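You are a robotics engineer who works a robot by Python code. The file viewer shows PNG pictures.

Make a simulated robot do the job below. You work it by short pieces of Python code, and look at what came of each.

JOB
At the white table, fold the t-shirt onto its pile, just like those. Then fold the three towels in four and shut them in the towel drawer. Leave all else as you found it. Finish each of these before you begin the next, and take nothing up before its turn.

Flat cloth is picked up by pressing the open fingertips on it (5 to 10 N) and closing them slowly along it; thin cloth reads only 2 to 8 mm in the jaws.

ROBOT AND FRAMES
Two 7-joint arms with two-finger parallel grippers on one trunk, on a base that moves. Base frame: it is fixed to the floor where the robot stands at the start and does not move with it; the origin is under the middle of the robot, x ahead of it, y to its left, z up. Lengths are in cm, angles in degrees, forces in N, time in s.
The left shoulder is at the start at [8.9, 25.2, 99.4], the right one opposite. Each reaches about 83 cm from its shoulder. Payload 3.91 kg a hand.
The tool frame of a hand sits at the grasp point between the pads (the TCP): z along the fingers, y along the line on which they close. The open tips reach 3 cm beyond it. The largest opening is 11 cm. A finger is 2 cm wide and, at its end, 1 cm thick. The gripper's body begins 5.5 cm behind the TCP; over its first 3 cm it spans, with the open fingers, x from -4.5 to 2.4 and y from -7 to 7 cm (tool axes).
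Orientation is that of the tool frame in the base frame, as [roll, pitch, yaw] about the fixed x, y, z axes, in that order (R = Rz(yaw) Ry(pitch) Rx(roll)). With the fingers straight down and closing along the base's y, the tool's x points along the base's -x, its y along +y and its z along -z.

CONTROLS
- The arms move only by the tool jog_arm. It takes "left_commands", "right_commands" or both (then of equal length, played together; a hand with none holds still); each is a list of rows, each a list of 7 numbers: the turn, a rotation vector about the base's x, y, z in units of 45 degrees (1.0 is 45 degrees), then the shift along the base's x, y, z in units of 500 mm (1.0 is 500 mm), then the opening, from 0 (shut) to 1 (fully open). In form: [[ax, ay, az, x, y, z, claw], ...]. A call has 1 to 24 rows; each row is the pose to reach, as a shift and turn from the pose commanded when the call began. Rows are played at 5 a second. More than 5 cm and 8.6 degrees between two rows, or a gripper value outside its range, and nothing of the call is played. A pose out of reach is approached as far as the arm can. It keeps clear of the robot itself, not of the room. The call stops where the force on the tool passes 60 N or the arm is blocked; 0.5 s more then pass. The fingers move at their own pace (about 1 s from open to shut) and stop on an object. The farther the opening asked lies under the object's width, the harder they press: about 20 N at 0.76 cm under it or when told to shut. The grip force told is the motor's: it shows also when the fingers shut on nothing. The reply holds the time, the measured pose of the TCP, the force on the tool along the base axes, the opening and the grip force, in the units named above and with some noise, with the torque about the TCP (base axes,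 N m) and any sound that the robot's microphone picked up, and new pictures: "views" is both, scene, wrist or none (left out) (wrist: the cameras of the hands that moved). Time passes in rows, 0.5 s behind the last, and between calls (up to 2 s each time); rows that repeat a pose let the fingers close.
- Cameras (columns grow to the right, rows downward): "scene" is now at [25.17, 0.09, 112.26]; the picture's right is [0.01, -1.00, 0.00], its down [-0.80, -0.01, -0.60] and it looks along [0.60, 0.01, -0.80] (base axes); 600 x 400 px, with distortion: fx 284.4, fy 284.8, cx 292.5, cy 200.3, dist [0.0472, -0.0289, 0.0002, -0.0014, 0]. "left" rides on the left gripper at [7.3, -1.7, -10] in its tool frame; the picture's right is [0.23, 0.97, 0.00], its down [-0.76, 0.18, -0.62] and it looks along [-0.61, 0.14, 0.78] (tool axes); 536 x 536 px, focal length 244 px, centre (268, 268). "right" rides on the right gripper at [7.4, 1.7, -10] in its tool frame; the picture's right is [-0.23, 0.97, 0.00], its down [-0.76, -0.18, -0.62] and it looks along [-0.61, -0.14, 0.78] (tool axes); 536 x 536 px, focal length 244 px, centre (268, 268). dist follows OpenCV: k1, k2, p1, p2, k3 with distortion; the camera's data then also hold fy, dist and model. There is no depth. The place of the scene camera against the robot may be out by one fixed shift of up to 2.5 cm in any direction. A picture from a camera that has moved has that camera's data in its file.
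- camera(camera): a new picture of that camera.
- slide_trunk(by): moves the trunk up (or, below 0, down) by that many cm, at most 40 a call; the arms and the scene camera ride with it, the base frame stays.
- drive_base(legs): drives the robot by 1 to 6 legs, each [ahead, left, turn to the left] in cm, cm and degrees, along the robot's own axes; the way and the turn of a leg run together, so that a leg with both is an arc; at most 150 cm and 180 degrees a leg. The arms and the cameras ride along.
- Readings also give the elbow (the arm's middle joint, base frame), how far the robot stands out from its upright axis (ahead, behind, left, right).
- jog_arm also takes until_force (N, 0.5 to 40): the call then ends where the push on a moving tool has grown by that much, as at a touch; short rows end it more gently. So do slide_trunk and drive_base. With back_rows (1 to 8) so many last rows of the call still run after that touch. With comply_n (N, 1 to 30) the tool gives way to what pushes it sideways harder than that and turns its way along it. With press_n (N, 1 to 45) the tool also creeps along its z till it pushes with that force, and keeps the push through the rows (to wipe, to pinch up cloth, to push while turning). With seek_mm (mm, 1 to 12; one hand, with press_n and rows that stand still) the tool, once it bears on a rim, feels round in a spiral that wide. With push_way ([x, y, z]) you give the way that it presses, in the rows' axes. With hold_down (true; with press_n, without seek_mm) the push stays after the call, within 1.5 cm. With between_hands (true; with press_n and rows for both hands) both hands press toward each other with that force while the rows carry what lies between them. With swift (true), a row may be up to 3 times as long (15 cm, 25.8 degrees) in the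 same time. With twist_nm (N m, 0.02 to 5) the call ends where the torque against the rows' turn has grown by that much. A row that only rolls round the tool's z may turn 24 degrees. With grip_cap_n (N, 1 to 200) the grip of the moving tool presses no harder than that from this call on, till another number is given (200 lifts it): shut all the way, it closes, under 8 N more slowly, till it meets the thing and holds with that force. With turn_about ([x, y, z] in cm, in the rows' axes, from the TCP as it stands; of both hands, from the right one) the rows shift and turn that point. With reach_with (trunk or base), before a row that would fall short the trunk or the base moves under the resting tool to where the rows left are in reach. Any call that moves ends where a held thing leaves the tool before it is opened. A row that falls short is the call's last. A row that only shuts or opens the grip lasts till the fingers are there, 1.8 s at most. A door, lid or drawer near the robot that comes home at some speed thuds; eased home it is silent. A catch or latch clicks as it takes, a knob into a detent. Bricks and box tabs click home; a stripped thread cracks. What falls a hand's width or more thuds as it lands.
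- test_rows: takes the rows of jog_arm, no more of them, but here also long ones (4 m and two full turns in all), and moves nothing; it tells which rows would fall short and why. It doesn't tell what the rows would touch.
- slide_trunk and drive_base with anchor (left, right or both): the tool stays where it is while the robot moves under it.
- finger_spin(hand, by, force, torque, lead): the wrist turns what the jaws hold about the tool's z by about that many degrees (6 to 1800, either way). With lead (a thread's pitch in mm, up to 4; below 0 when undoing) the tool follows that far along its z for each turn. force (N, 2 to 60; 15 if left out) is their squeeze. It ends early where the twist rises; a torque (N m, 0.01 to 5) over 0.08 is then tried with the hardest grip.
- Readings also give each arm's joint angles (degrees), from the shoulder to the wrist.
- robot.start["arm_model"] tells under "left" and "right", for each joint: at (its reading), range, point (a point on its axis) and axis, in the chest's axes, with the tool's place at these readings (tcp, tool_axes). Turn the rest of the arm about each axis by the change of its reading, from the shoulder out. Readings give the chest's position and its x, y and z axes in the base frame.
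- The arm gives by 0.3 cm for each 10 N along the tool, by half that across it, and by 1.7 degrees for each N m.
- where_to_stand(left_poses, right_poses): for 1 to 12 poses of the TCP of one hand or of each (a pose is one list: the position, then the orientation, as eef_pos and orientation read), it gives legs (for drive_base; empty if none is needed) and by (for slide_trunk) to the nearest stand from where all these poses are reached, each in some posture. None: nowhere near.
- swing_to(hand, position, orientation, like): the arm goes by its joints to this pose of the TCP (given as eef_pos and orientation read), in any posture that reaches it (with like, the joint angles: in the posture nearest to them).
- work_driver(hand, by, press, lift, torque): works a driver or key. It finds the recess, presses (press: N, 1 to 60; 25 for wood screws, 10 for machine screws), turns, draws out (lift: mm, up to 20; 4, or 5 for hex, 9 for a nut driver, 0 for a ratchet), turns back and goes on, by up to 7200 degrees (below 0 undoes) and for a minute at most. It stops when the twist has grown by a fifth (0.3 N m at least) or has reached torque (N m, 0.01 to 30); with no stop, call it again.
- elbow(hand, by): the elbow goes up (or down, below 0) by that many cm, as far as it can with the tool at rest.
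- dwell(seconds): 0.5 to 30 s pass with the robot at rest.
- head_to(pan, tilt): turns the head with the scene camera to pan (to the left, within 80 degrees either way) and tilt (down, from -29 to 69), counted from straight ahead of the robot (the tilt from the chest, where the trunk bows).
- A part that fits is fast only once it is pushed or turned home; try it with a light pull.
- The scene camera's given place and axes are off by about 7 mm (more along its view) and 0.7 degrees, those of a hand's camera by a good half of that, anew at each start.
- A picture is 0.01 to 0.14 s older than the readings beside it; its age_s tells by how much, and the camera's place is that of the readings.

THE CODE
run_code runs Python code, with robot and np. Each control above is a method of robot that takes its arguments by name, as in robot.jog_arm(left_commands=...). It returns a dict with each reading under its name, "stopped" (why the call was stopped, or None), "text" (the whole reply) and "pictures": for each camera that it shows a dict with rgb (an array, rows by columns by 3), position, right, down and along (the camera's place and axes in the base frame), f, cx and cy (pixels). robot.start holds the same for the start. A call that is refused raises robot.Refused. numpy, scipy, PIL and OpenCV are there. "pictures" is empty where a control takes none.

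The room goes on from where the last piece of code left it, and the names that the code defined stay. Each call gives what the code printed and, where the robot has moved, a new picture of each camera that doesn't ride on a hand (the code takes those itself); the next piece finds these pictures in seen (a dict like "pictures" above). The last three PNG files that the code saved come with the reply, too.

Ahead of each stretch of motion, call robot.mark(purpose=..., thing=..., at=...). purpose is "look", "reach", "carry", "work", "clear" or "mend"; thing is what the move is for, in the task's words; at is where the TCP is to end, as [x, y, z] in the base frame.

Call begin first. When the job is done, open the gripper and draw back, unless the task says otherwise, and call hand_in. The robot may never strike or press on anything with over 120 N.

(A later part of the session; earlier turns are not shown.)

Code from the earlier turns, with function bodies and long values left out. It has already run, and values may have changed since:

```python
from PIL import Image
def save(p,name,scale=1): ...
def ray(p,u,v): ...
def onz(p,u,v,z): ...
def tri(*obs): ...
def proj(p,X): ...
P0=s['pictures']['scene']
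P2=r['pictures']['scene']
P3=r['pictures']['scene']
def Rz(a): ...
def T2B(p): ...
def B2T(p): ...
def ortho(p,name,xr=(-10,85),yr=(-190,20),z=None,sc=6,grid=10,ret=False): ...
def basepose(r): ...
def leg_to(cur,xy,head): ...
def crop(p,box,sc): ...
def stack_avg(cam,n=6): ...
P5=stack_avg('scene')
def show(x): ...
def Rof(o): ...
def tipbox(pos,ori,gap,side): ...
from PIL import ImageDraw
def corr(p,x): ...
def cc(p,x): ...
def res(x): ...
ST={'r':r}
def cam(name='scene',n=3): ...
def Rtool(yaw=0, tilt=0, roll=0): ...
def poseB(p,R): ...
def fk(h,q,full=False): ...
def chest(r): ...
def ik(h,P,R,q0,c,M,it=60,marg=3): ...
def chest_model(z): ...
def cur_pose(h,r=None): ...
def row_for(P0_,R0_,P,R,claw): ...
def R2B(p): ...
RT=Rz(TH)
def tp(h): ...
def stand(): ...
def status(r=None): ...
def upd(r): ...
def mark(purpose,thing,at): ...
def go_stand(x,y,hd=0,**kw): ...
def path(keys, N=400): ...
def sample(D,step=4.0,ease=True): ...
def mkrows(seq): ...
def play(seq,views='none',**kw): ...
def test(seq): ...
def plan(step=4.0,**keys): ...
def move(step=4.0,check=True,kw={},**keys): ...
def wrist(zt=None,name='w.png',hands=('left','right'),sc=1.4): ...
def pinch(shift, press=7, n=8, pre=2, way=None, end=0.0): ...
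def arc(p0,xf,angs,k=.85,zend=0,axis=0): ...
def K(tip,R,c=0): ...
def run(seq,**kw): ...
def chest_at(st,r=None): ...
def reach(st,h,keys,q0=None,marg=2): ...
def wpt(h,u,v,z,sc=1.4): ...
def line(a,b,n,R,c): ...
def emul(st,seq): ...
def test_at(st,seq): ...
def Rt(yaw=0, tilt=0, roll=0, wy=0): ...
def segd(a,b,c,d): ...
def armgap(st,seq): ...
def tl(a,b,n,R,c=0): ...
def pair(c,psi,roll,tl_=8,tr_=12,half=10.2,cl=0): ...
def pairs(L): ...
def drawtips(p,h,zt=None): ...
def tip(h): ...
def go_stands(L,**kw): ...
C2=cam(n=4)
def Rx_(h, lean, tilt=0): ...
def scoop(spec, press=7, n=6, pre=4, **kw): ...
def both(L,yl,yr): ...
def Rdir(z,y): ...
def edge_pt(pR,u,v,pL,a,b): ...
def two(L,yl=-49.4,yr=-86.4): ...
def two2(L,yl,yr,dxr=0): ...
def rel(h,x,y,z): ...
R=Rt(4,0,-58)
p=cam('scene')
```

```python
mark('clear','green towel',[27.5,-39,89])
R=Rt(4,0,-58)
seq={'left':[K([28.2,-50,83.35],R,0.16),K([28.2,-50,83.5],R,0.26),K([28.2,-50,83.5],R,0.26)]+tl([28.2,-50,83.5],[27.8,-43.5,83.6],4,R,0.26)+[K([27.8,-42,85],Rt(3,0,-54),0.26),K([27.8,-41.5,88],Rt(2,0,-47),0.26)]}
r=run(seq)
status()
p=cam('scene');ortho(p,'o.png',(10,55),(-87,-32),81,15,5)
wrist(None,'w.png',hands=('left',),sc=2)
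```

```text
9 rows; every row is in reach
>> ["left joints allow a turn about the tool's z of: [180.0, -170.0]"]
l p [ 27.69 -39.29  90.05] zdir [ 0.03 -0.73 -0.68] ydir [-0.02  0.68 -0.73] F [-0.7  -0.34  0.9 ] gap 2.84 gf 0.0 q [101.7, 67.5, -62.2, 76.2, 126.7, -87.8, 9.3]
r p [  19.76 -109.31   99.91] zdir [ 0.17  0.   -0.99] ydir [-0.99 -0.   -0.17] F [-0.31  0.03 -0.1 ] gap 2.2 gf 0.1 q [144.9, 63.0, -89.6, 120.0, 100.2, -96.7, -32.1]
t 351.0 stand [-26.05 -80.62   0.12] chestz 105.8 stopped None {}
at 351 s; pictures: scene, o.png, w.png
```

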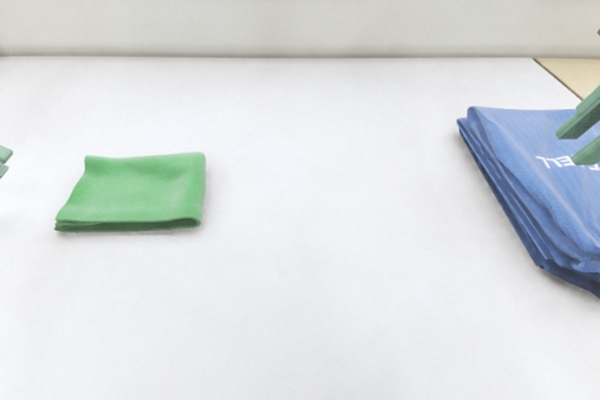

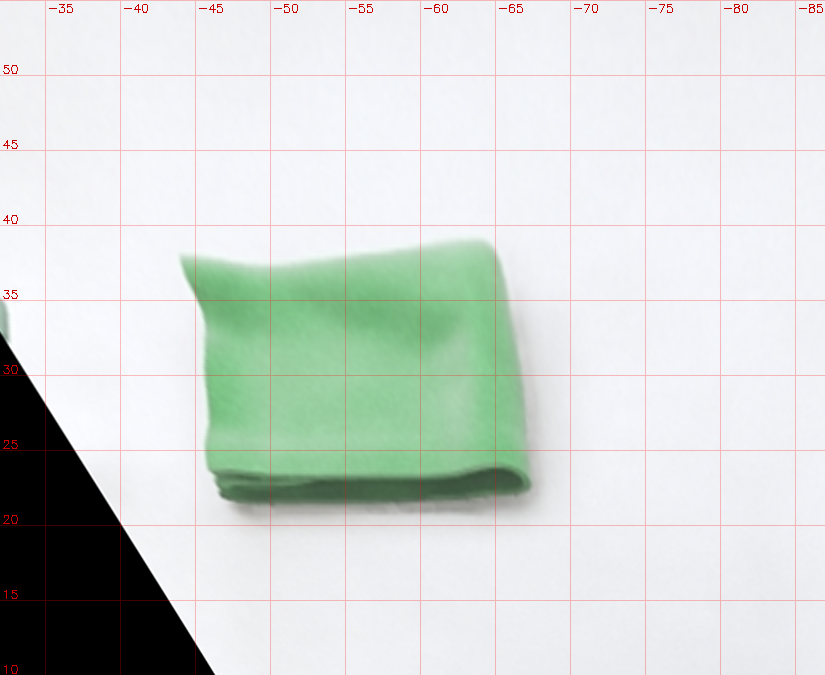

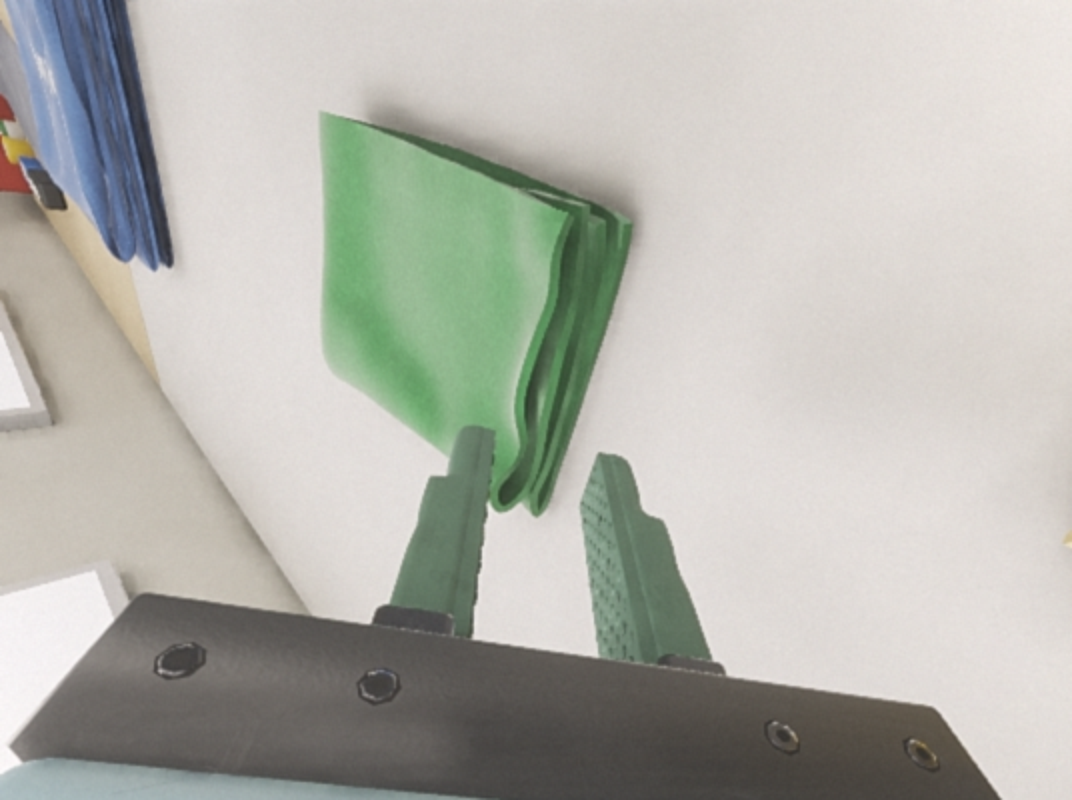

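```python
ims=[]
for n in ['P0','P1','P2','P3','P4','P5','P6','P7','C7','C5','C2','C','S']:
    o=globals()[n]
    if isinstance(o,dict) and 'rgb' in o:
        print(n,o['rgb'].shape,np.round(B2T(np.array(o['position'])),1),np.round(RT.T@np.array(o['along']),2))
        if o['rgb'].shape[:2]==(400,600): ims.append(o['rgb'])
while len(ims)%3: ims.append(np.zeros_like(ims[0]))
Image.fromarray(np.vstack([np.hstack(ims[i:i+3]) for i in range(0,len(ims),3)]).astype(np.uint8)).save('all.png')
```

```text
P0 (400, 600, 3) [-33.9 -18.3 112.3] [ 0.55 -0.24 -0.8 ]
P1 (400, 600, 3) [-33.  -22.3 117.7] [ 0.7  -0.57 -0.42]
P2 (400, 600, 3) [-30.5 -13.4 117.1] [ 0.88  0.09 -0.47]
P3 (400, 600, 3) [-45.3 -14.2 141.2] [ 0.62 -0.35 -0.71]
P4 (400, 600, 3) [-52.5 -19.4 141.2] [ 0.13 -0.69 -0.71]
P5 (400, 600, 3) [ -31.5 -111.8  141.2] [ 0.71  0.   -0.71]
P6 (400, 600, 3) [ -35.1 -111.8  137.5] [ 0.36  0.   -0.93]
P7 (400, 600, 3) [ -32.3 -111.8  140. ] [ 0.62  0.   -0.79]
C7 (400, 600, 3) [ -32.7 -112.4  137.7] [ 0.61 -0.01 -0.79]
C5 (400, 600, 3) [ -31.8 -112.4  138.9] [ 0.7  -0.01 -0.71]
C2 (400, 600, 3) [-13.8 -17.2 119.4] [ 0.7   0.47 -0.53]
C (400, 600, 3) [ -6.  -70.5 116.1] [ 0.64 -0.01 -0.77]
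at 351 s; pictures: all.png
```

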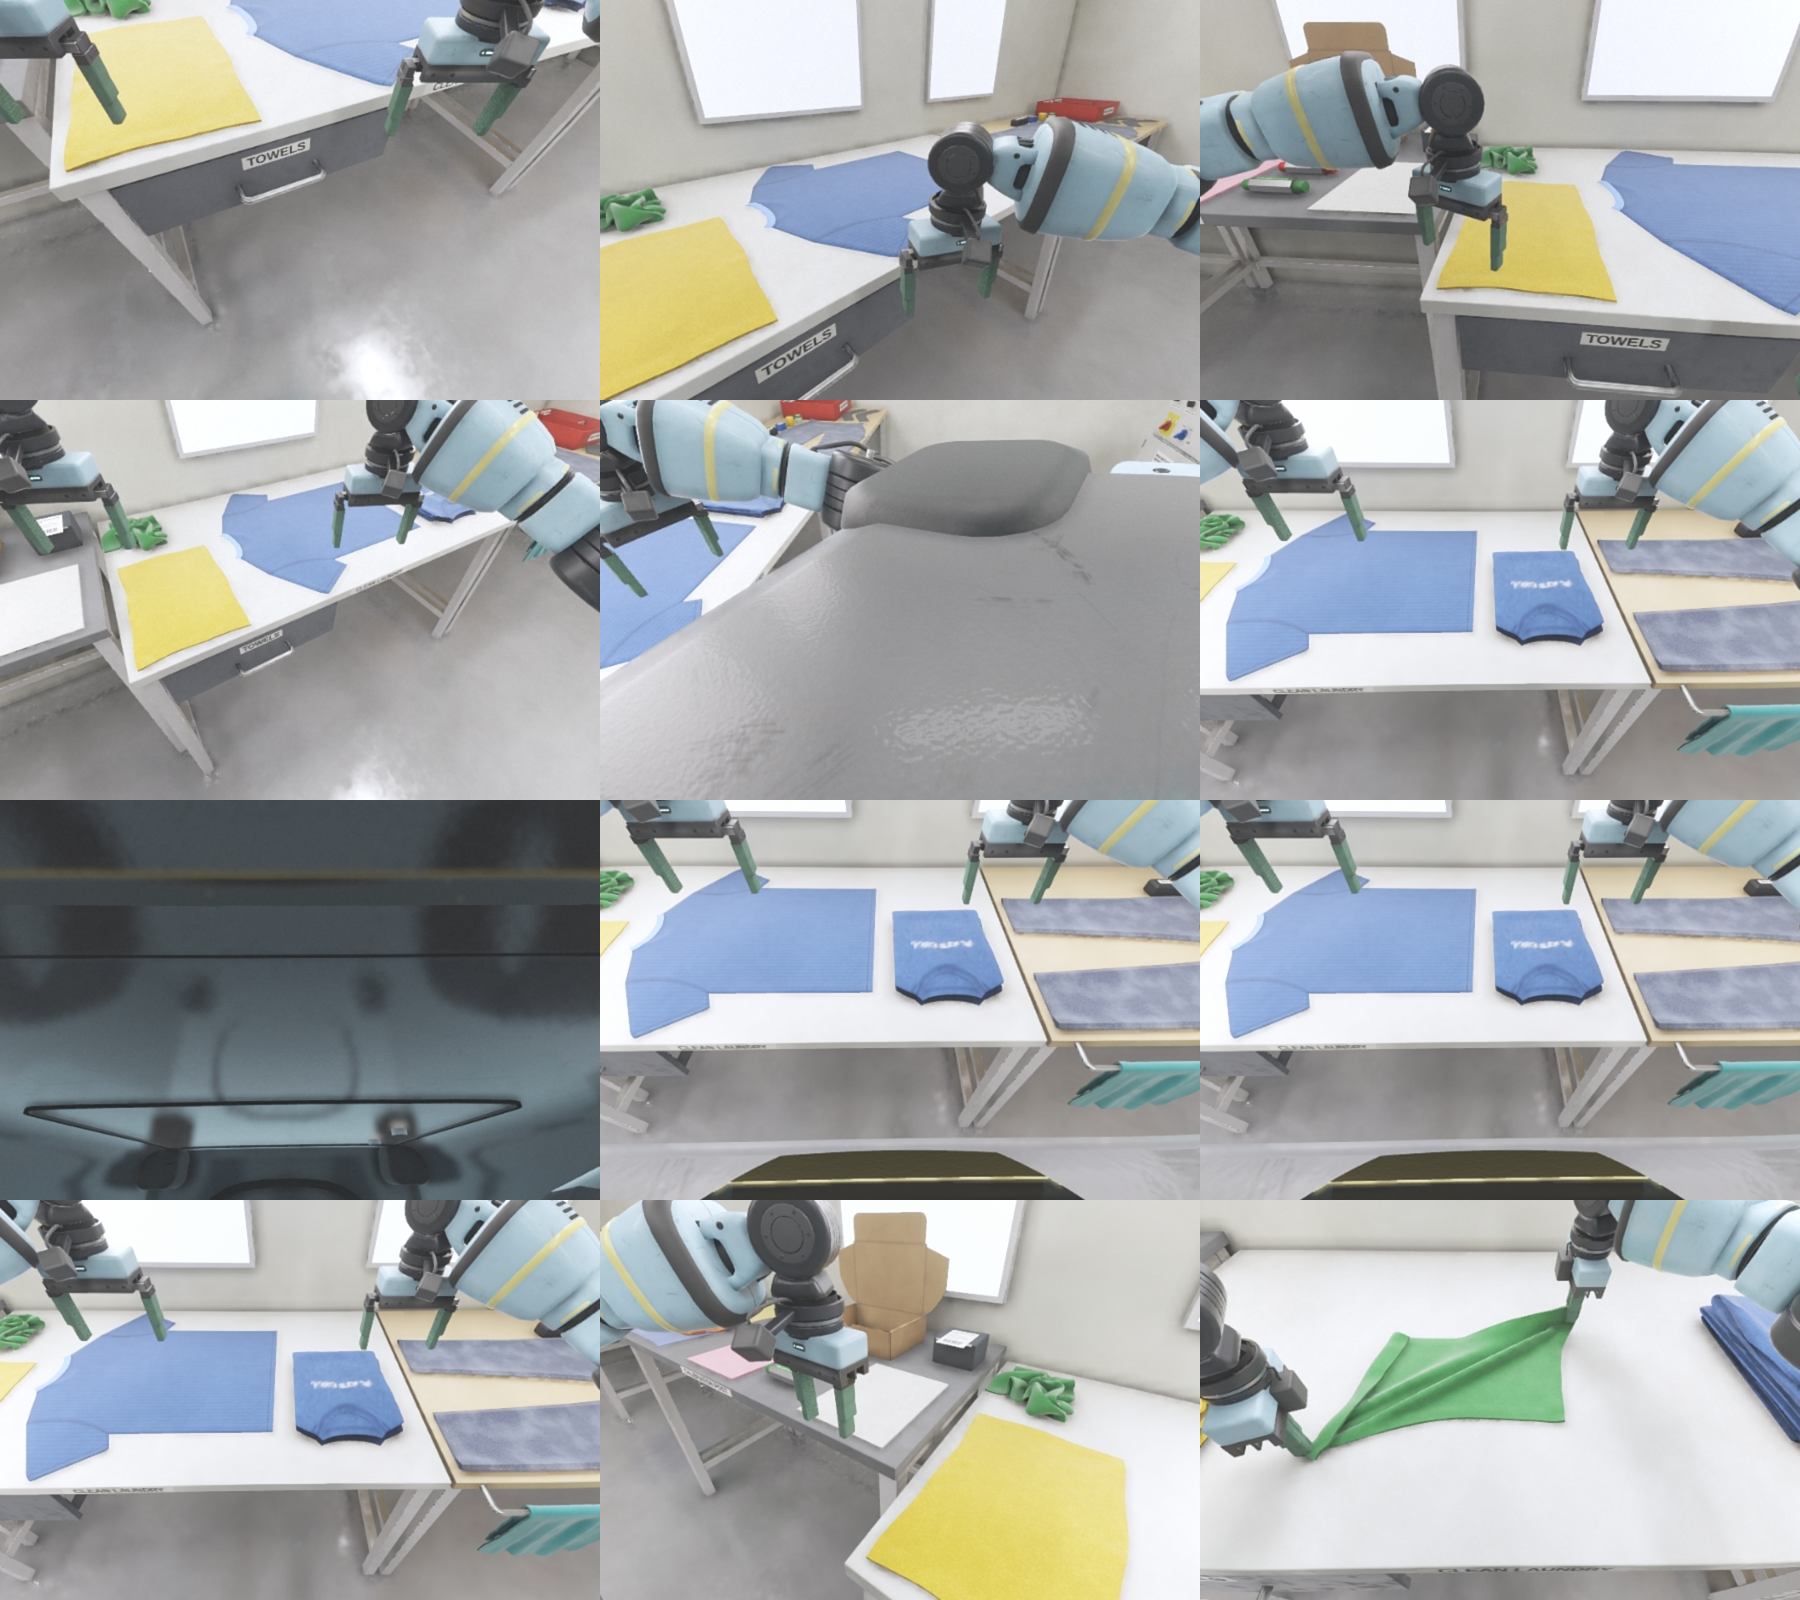

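```python
def zoom(p,box,sc): return np.array(Image.fromarray(p['rgb'][box[1]:box[3],box[0]:box[2]].astype(np.uint8)).resize(((box[2]-box[0])*sc,(box[3]-box[1])*sc),Image.BICUBIC))
Image.fromarray(np.vstack([zoom(P0,(220,130,360,220),7),zoom(P2,(345,310,485,400),7)])).save('c.png')
Image.fromarray(zoom(P5,(460,270,600,370),8)).save('c2.png')
```

```text
at 351 s; pictures: c.png, c2.png
```

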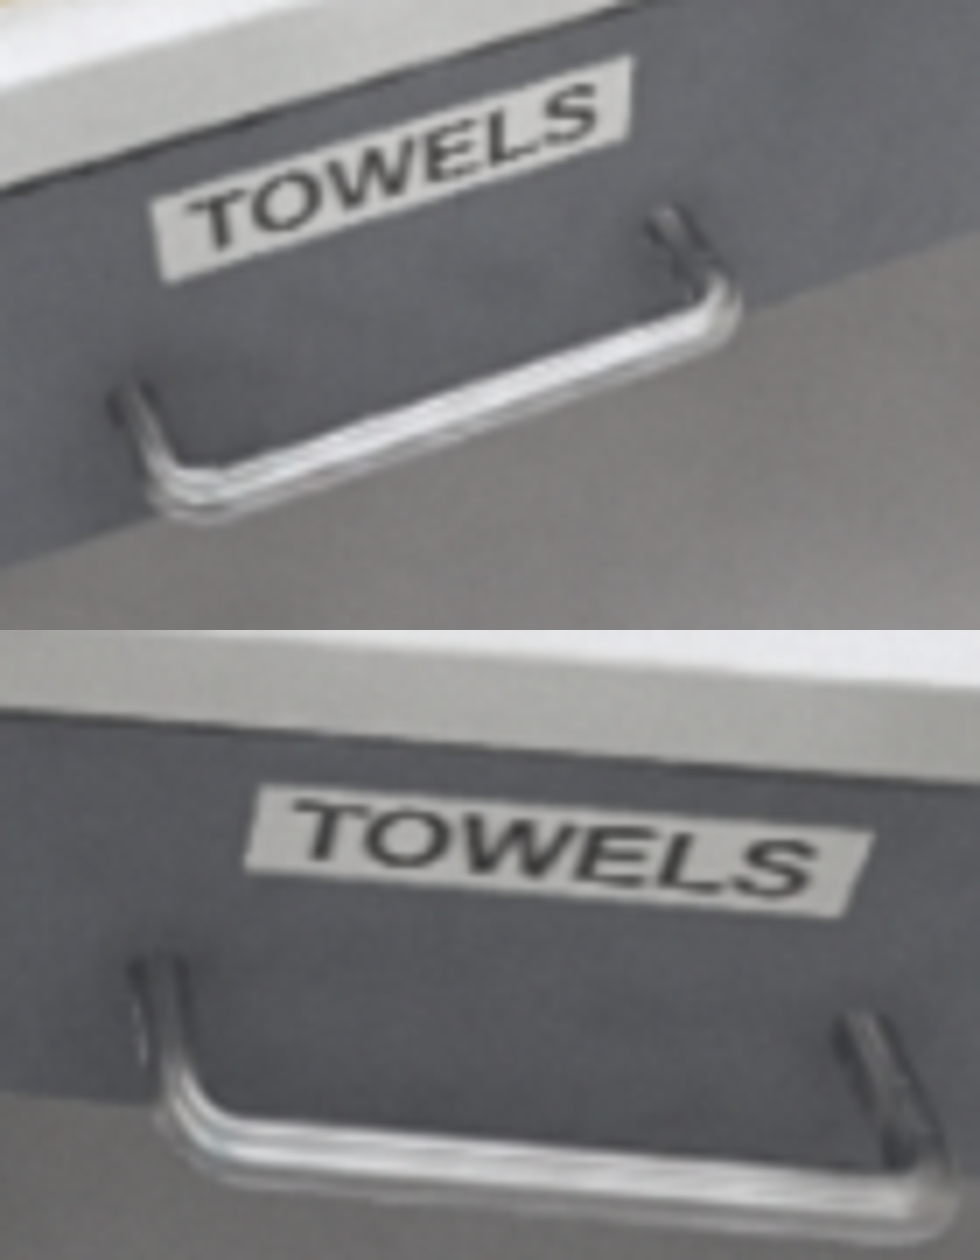

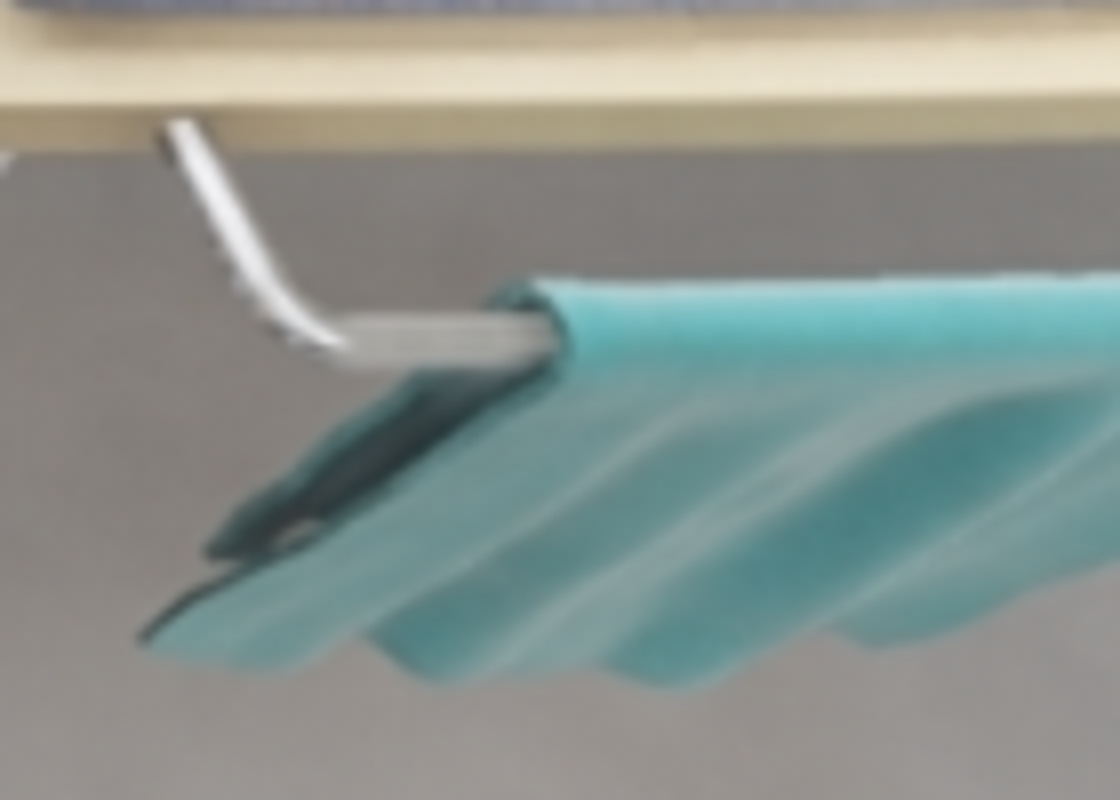

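```python
def onx(p,u,v,x):
    o,d=ray(p,u,v);o=B2T(o);d=RT.T@d;return o+d*(x-o[0])/d[0]
for nm,a,b in [('postL',(238.3,187.1),(367.1,359.3)),('postR',(315,161.7),(468.1,367.1)),('barL',(247.1,201.4),(373.6,385.7)),('barR',(323.6,175.7),(477.1,392.1))]:
    x,e=tri((P0,*a),(P2,*b));print(nm,np.round(B2T(x),1),np.round(e,2),np.round(onx(P0,*a,0.5 if 'post' in nm else -4),1),np.round(onx(P2,*b,0.5 if 'post' in nm else -4),1))
def Kp(p,R,c): return (np.array(p,float),R,c)
for st in [(-76,-46,0),(-73,-46,0),(-70,-46,0)]:
    R=Rx_('left',35)
    ks=[Kp([-10,-29,82],R,0.3),Kp([-4,-29,70],R,0.3),Kp([-15,-29,70],R,0),Kp([-25,-29,70],R,0),Kp([-30,-29,70],R,0),Kp([-35,-29,70],R,0)]
    test_at(st,{'left':ks})
```

```text
postL [ -1.1 -22.3  73.6] [0.02 0.02] [  0.5 -22.5  71.7] [  0.5 -22.8  71.1]
postR [ -0.6 -37.7  73.2] [0.09 0.09] [  0.5 -38.2  71.8] [  0.5 -38.6  71.7]
barL [ -5.7 -22.5  74.8] [0.11 0.11] [ -4.  -22.9  72.7] [ -4.  -23.1  71.8]
barR [ -3.6 -38.   72.1] [0.05 0.05] [ -4.  -37.7  72.6] [ -4.  -37.7  72.8]
(-76, -46, 0) every row is in reach
(-73, -46, 0) every row is in reach
(-70, -46, 0) every row is in reach
at 351 s; pictures: scene
```

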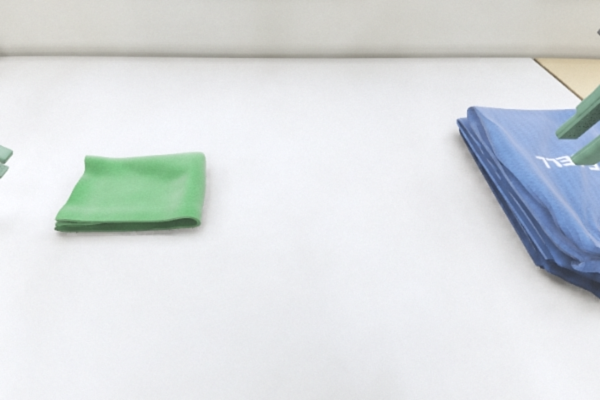

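```python
mark('reach','towel drawer handle',[-13,-30.3,92])
r=move(step=4,left=[K([31,-52,92],Rdir([0.35,-0.3,-0.89],[0.65,0.75,0]),0.3),K([33,-63,90],Rx_('left',35),0.32)])
if r: go_stand(-70,-48,0)
status()
p=cam('scene');save(p,'s.png',2)
wrist(None,'w.png')
```

```text
17 rows; every row is in reach
>> ["left joints allow a turn about the tool's z of: [160.0, -220.0]"]
l p [-12.86 -30.15  92.52] zdir [ 0.57  0.01 -0.82] ydir [0.82 0.   0.57] F [-1.15 -0.36  0.  ] gap 3.46 gf 0.0 q [119.8, 41.5, -80.2, 114.6, 58.0, -87.3, -18.8]
r p [-24.2  -76.47 100.  ] zdir [ 0.17  0.   -0.98] ydir [-0.98 -0.01 -0.17] F [-0.51  0.34  0.1 ] gap 2.2 gf 0.1 q [144.7, 63.0, -89.7, 120.1, 100.0, -96.5, -32.1]
t 358.2 stand [-69.96 -47.36   0.62] chestz 105.93 stopped None {}
at 358 s; pictures: scene, s.png, w.png
```

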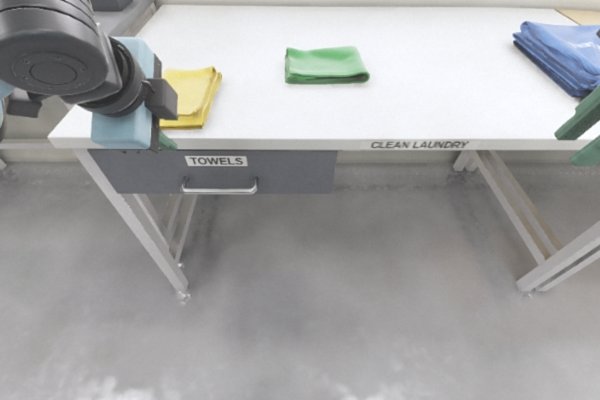

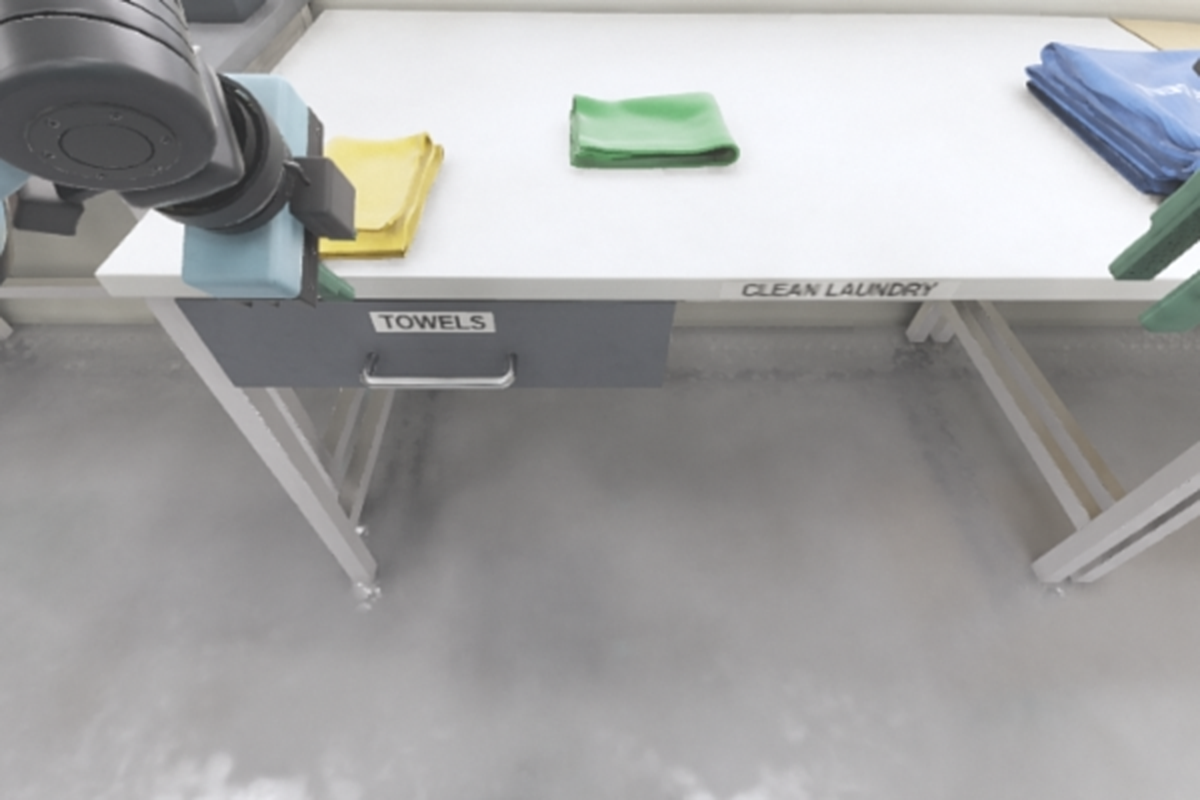

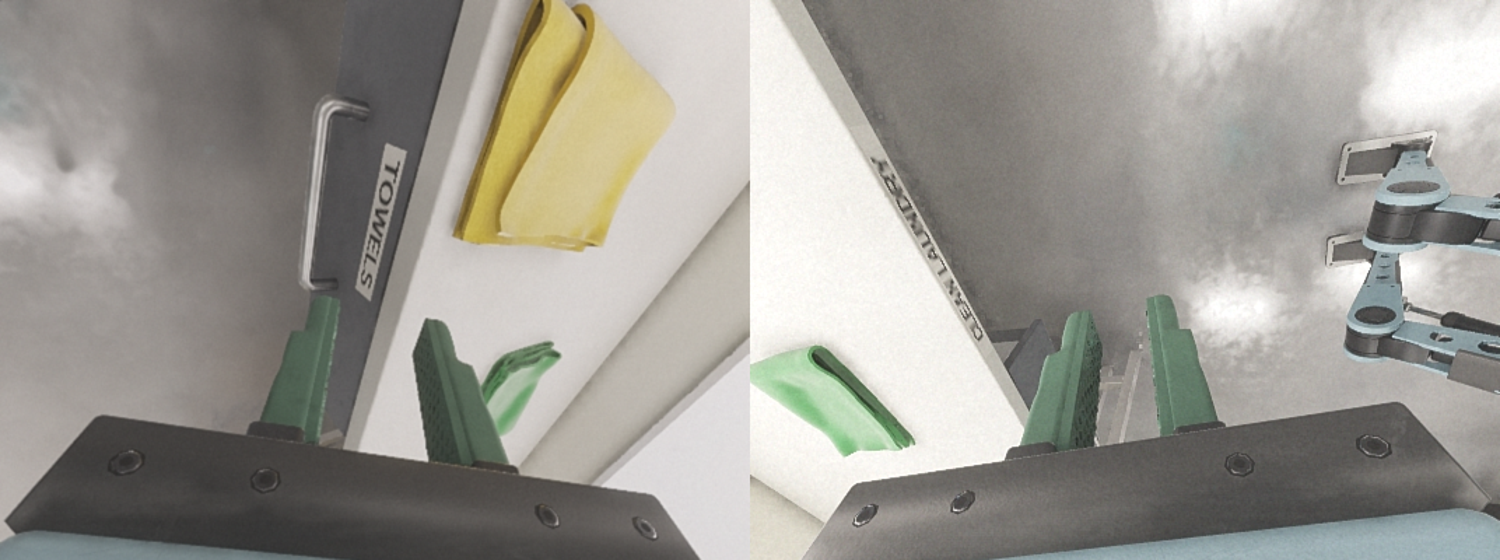

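```python
Lw=ST['left']
for nm,a,b in [('postL',(372,357),(366,112)),('postR',(513,358),(335,285)),('barL',(367,380),(323,104)),('barR',(508,381),(305,283)),('labTL',(369,311),(407,150)),('labBR',(495,332),(357,289))]:
    x,e=tri((p,a[0]/2,a[1]/2),(Lw,b[0]/1.4,b[1]/1.4));print(nm,np.round(B2T(x),2),np.round(e,2))
for uv in [(176,298),(675,302),(234,386),(663,387),(96,277),(105,297)]:
    print(uv,np.round(onx(p,uv[0]/2,uv[1]/2,0.3),1))
```

```text
postL [  1.66 -23.09  66.93] [0.02 0.02]
postR [  1.35 -39.89  67.13] [0.05 0.05]
barL [ -2.64 -23.49  67.31] [0.28 0.28]
barR [ -2.43 -39.55  67.04] [0.18 0.18]
labTL [  1.63 -24.72  74.  ] [0.15 0.15]
labBR [  1.39 -38.25  71.37] [0.01 0.01]
(176, 298) [ 0.3 -6.3 76.9]
(675, 302) [  0.3 -58.   76.8]
(234, 386) [ 0.3 -5.9 63.2]
(663, 387) [  0.3 -58.3  63.2]
(96, 277) [ 0.3  0.1 79.6]
(105, 297) [ 0.3  0.8 77. ]
at 358 s; pictures: none, as the robot has not moved
```

```python
R=Rx_('left',45);zb=R[:,2]
BAR=np.array([-2.55,-31.5,67.15])
tipG=BAR+1.4*zb
ks=[K([-10,-31,80],R,0.3),K(tipG-5*zb,R,0.28),K(tipG,R,0.28)]+[K(tipG+[-d,0,0],R,0) for d in (10,20,25,30,34,38)]
test({'left':ks})
```

```text
9 rows; every row is in reach
at 358 s; pictures: scene
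```

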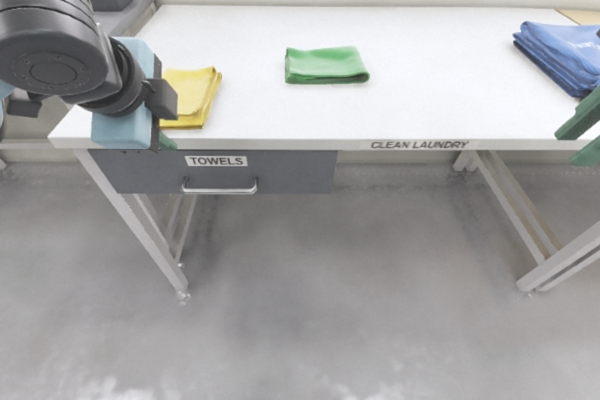

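```python
mark('reach','towel drawer handle',list(tipG-3*zb))
r=move(step=3.5,left=[K([-10,-31,80],Rx_('left',41),0.3),K(tipG-4.5*zb,R,0.28)])
status()
wrist(None,'w.png',hands=('left',),sc=2)
Lw2=ST['left']
im=Image.open('w.png').convert('RGB');d=ImageDraw.Draw(im)
for y in np.arange(-39,-23.9,1.5):
    u,v=proj(Lw2,T2B([BAR[0],y,BAR[2]]));d.ellipse([u*2-2,v*2-2,u*2+2,v*2+2],fill=(255,0,0))
im.save('w.png')
```

```text
8 rows; every row is in reach
>> ["left joints allow a turn about the tool's z of: [210.0, -260.0]"]
l p [ -6.84 -31.55  71.44] zdir [ 0.7   0.01 -0.71] ydir [ 0.71 -0.    0.7 ] F [-1.17 -0.9   0.2 ] gap 3.17 gf 0.1 q [98.6, 33.8, -91.3, 95.7, 22.5, -63.4, -9.8]
r p [-24.09 -76.58  99.91] zdir [ 0.17  0.   -0.99] ydir [-0.99 -0.01 -0.17] F [-0.32  0.26  0.  ] gap 2.2 gf 0.1 q [144.7, 63.0, -89.7, 120.1, 100.1, -96.5, -32.1]
t 360.8 stand [-69.92 -47.4    0.62] chestz 105.92 stopped None {}
Traceback (most recent call last):
  File "code142", line 8, in <module>
    u,v=proj(Lw2,T2B([BAR[0],y,BAR[2]]));d.ellipse([u*2-2,v*2-2,u*2+2,v*2+2],fill=(255,0,0))
    ^^^
ValueError: not enough values to unpack (expected 2, got 1)
at 361 s; pictures: scene, w.png
```

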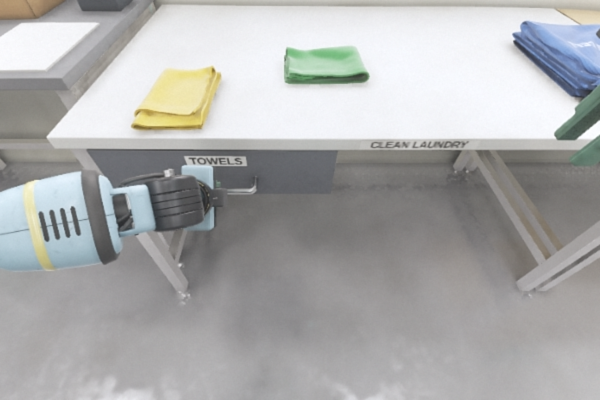

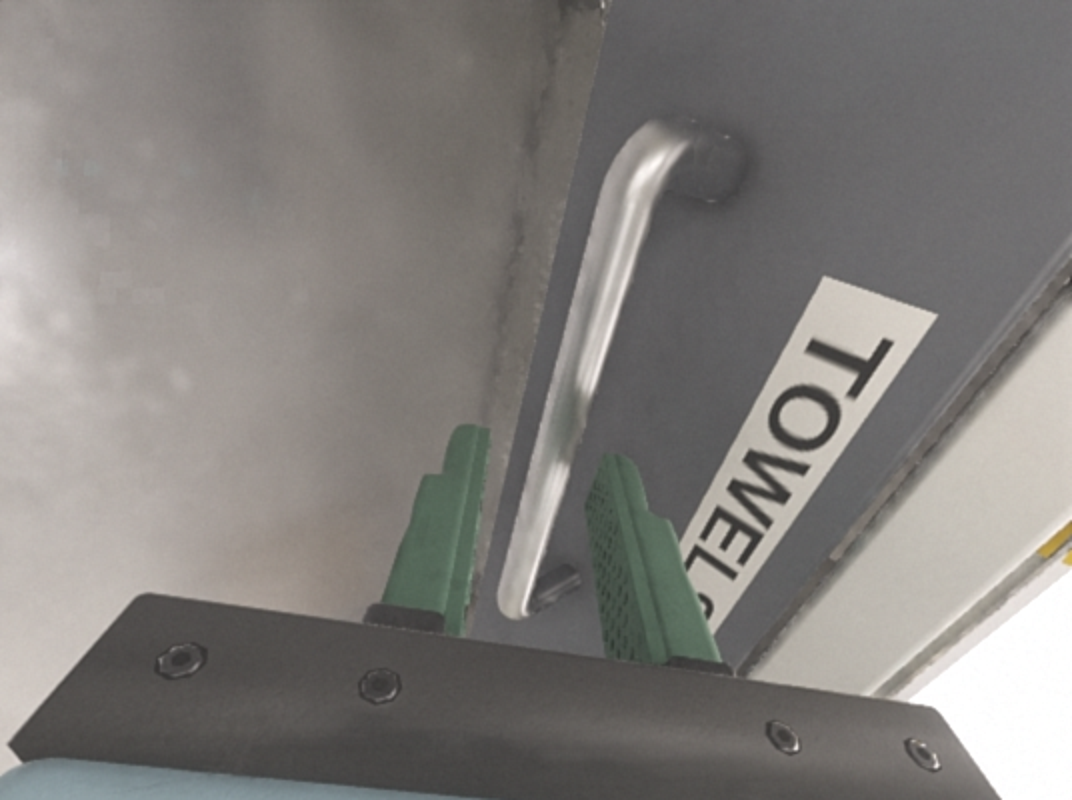

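```python
im=Image.open('w.png').convert('RGB');d=ImageDraw.Draw(im)
for y in np.arange(-39,-23.9,1.5):
    u,v=proj(Lw2,T2B([BAR[0],y,BAR[2]])).ravel();d.ellipse([u*2-2,v*2-2,u*2+2,v*2+2],fill=(255,0,0))
im.save('w.png')
for nm,a,b in [('postL',(707,160),(366,112)),('postR',(572,575),(335,285)),('barR',(516,598),(305,283))]:
    x,e=tri((Lw2,a[0]/2,a[1]/2),(Lw,b[0]/1.4,b[1]/1.4));print(nm,np.round(B2T(x),2),np.round(e,2))
```

```text
postL [  1.12 -23.08  67.71] [0. 0.]
postR [  0.46 -39.    68.55] [0.15 0.15]
barR [ -3.19 -38.64  68.39] [0.17 0.17]
at 361 s; pictures: w.png
```

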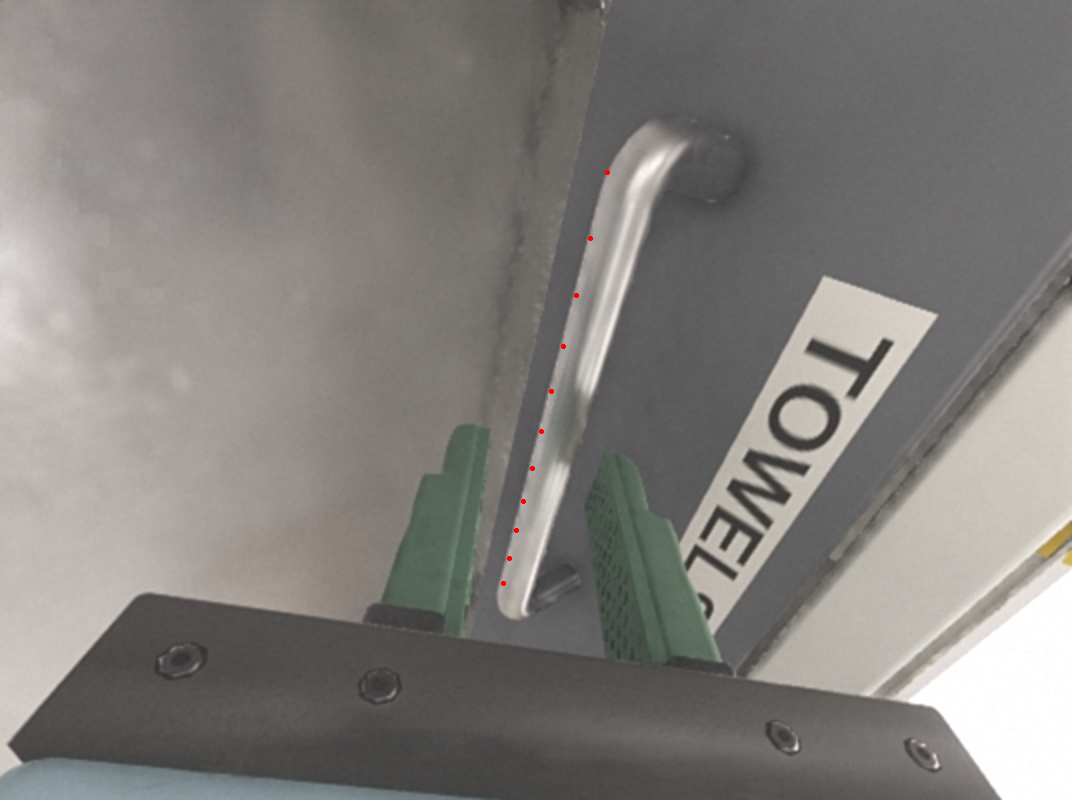

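```python
BAR=np.array([-2.55,-31.3,67.9]);tipG=BAR+1.4*zb
r=run({'left':[K(tipG-2.2*zb,R,0.27),K(tipG-0.7*zb,R,0.26),K(tipG,R,0.26),K(tipG,R,0.12),K(tipG,R,0)]})
status()
mark('work','towel drawer: pull open',list(tipG-3*zb+[-30,0,0]))
r=play({'left':tl(tipG,tipG+[-2.5,0,0],3,R,0)},until_force=25)
status()
wrist(None,'w.png',hands=('left',),sc=2)
```

```text
5 rows; every row is in reach
>> ["left joints allow a turn about the tool's z of: [200.0, -260.0]"]
l p [ -3.59 -31.31  69.1 ] zdir [ 0.71 -0.01 -0.7 ] ydir [0.7  0.   0.71] F [ 1.21 -1.2   2.3 ] gap 1.4 gf 19.5 q [98.3, 30.3, -92.5, 85.4, 22.8, -55.7, -11.0]
r p [-24.08 -76.59  99.91] zdir [ 0.17  0.   -0.99] ydir [-0.99 -0.01 -0.17] F [-0.14  0.17  0.1 ] gap 2.2 gf 0.1 q [144.6, 63.0, -89.7, 120.1, 100.0, -96.5, -32.1]
t 362.8 stand [-69.92 -47.4    0.62] chestz 105.94 stopped None {}
>> ["left joints allow a turn about the tool's z of: [210.0, -260.0]"]
l p [ -6.24 -31.32  69.1 ] zdir [ 0.71 -0.   -0.7 ] ydir [0.7  0.01 0.71] F [ 1.08 -1.25  2.7 ] gap 1.37 gf 19.5 q [96.8, 32.8, -92.4, 91.9, 19.8, -59.4, -8.3]
r p [-24.09 -76.58  99.91] zdir [ 0.17  0.   -0.99] ydir [-0.99 -0.01 -0.17] F [-0.31  0.03  0.  ] gap 2.2 gf 0.1 q [144.6, 63.1, -89.7, 120.1, 100.0, -96.5, -32.1]
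t 364.2 stand [-69.92 -47.4    0.62] chestz 105.94 stopped None {}
at 364 s; pictures: scene, w.png
```

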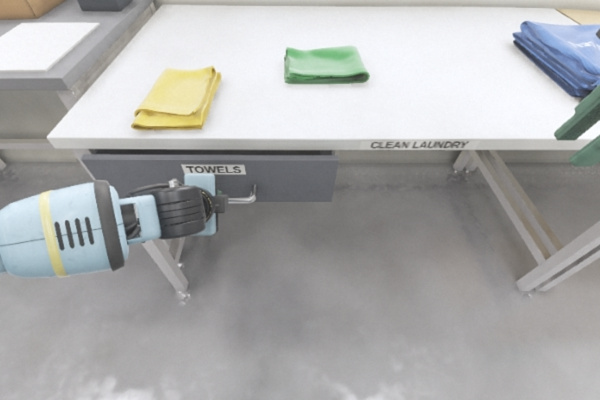

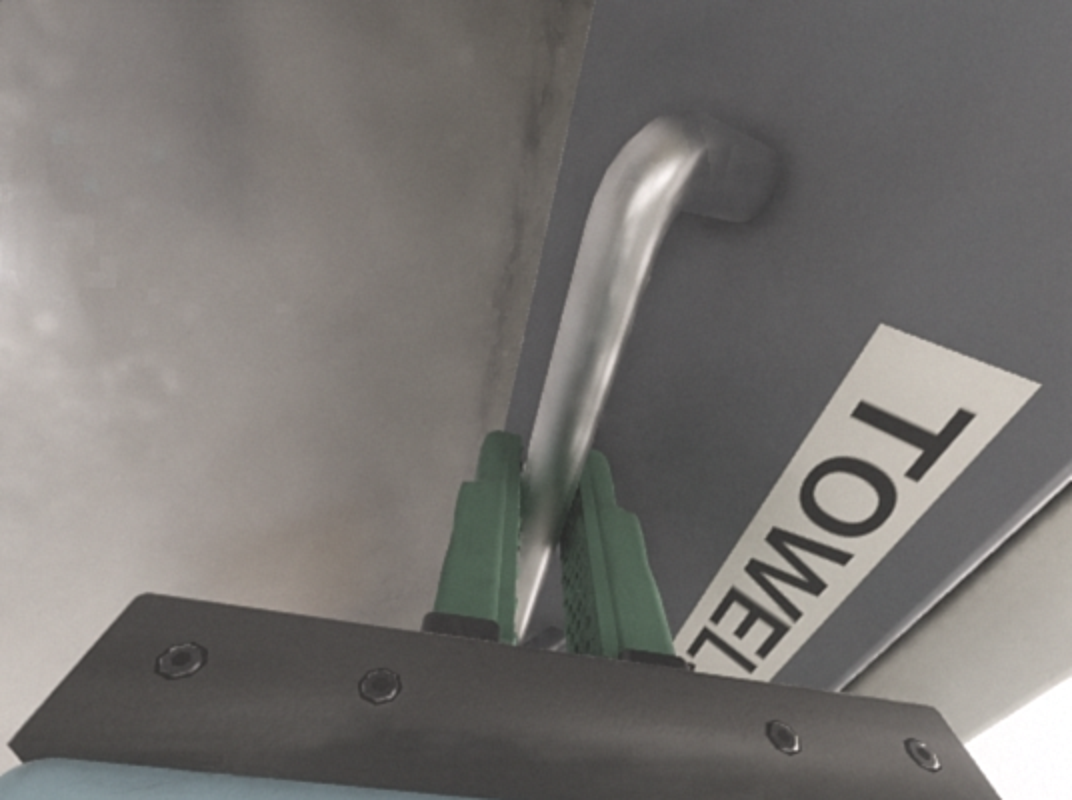

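```python
a=tipG+[-2.5,0,0]
seq={'left':tl(a,tipG+[-23,0,0],11,R,0)}
r=run(seq,comply_n=6)
status()
if r and not r['stopped']:
    t0=tip('left');R1=tp('left')[1]
    r=run({'left':tl(t0,t0+[-8,0,0],8,R1,0)},until_force=12)
    status()
p=cam('scene');save(p,'s.png',2)
```

```text
11 rows; every row is in reach
>> ["left joints allow a turn about the tool's z of: [220.0, -250.0]"]
l p [-26.65 -31.41  69.03] zdir [ 0.71  0.   -0.7 ] ydir [0.7  0.   0.71] F [ 0.53 -4.41  4.  ] gap 1.37 gf 19.9 q [82.7, 44.3, -95.7, 129.6, 0.5, -84.6, 3.8]
r p [-24.11 -76.6   99.92] zdir [ 0.17  0.   -0.98] ydir [-0.98 -0.01 -0.17] F [-0.36 -0.06  0.1 ] gap 2.2 gf 0.0 q [144.6, 63.1, -89.7, 120.1, 100.0, -96.5, -32.1]
t 366.8 stand [-69.93 -47.39   0.62] chestz 105.94 stopped None {}
8 rows; every row is in reach
>> ["left joints allow a turn about the tool's z of: [220.0, -240.0]"]
l p [-34.59 -31.46  69.01] zdir [ 0.71 -0.   -0.71] ydir [0.71 0.   0.71] F [ 1.49 -5.94  1.8 ] gap 1.37 gf 20.0 q [76.0, 45.0, -101.2, 139.4, -10.2, -94.6, 6.8]
r p [-24.07 -76.62  99.9 ] zdir [ 0.17  0.   -0.99] ydir [-0.99 -0.01 -0.17] F [-0.26 -0.1   0.1 ] gap 2.2 gf 0.0 q [144.7, 63.0, -89.6, 120.1, 100.1, -96.6, -32.1]
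t 370.4 stand [-69.92 -47.4    0.62] chestz 105.87 stopped None {}
at 370 s; pictures: scene, s.png
```

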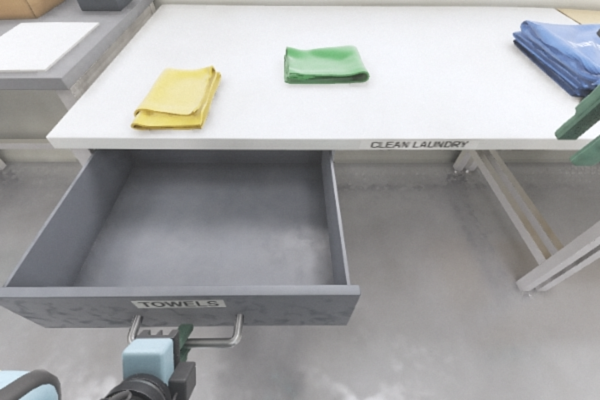

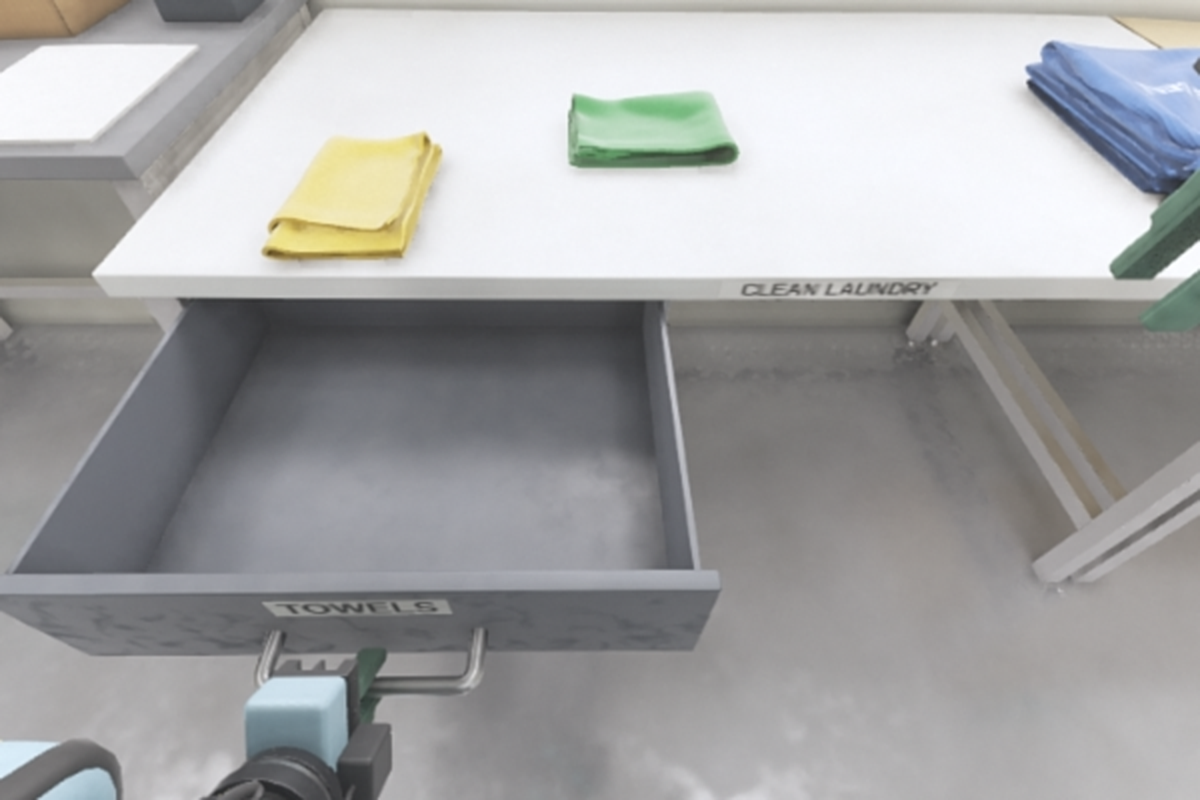

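```python
p=cam('scene',8)
a=p['rgb'].astype(float)
e=np.clip((a-190)*255/65,0,255).astype(np.uint8)
Image.fromarray(e[:170]).resize((1800,510),Image.BICUBIC).save('e.png')
Image.fromarray(np.vstack([zoom(C2,(0,80,420,280),3)])).save('c.png')
Image.fromarray(np.hstack([zoom(P2,(0,130,260,250),4),zoom(P3,(0,110,180,230),4)])).save('c2.png')
```

```text
at 370 s; pictures: e.png, c.png, c2.png
```

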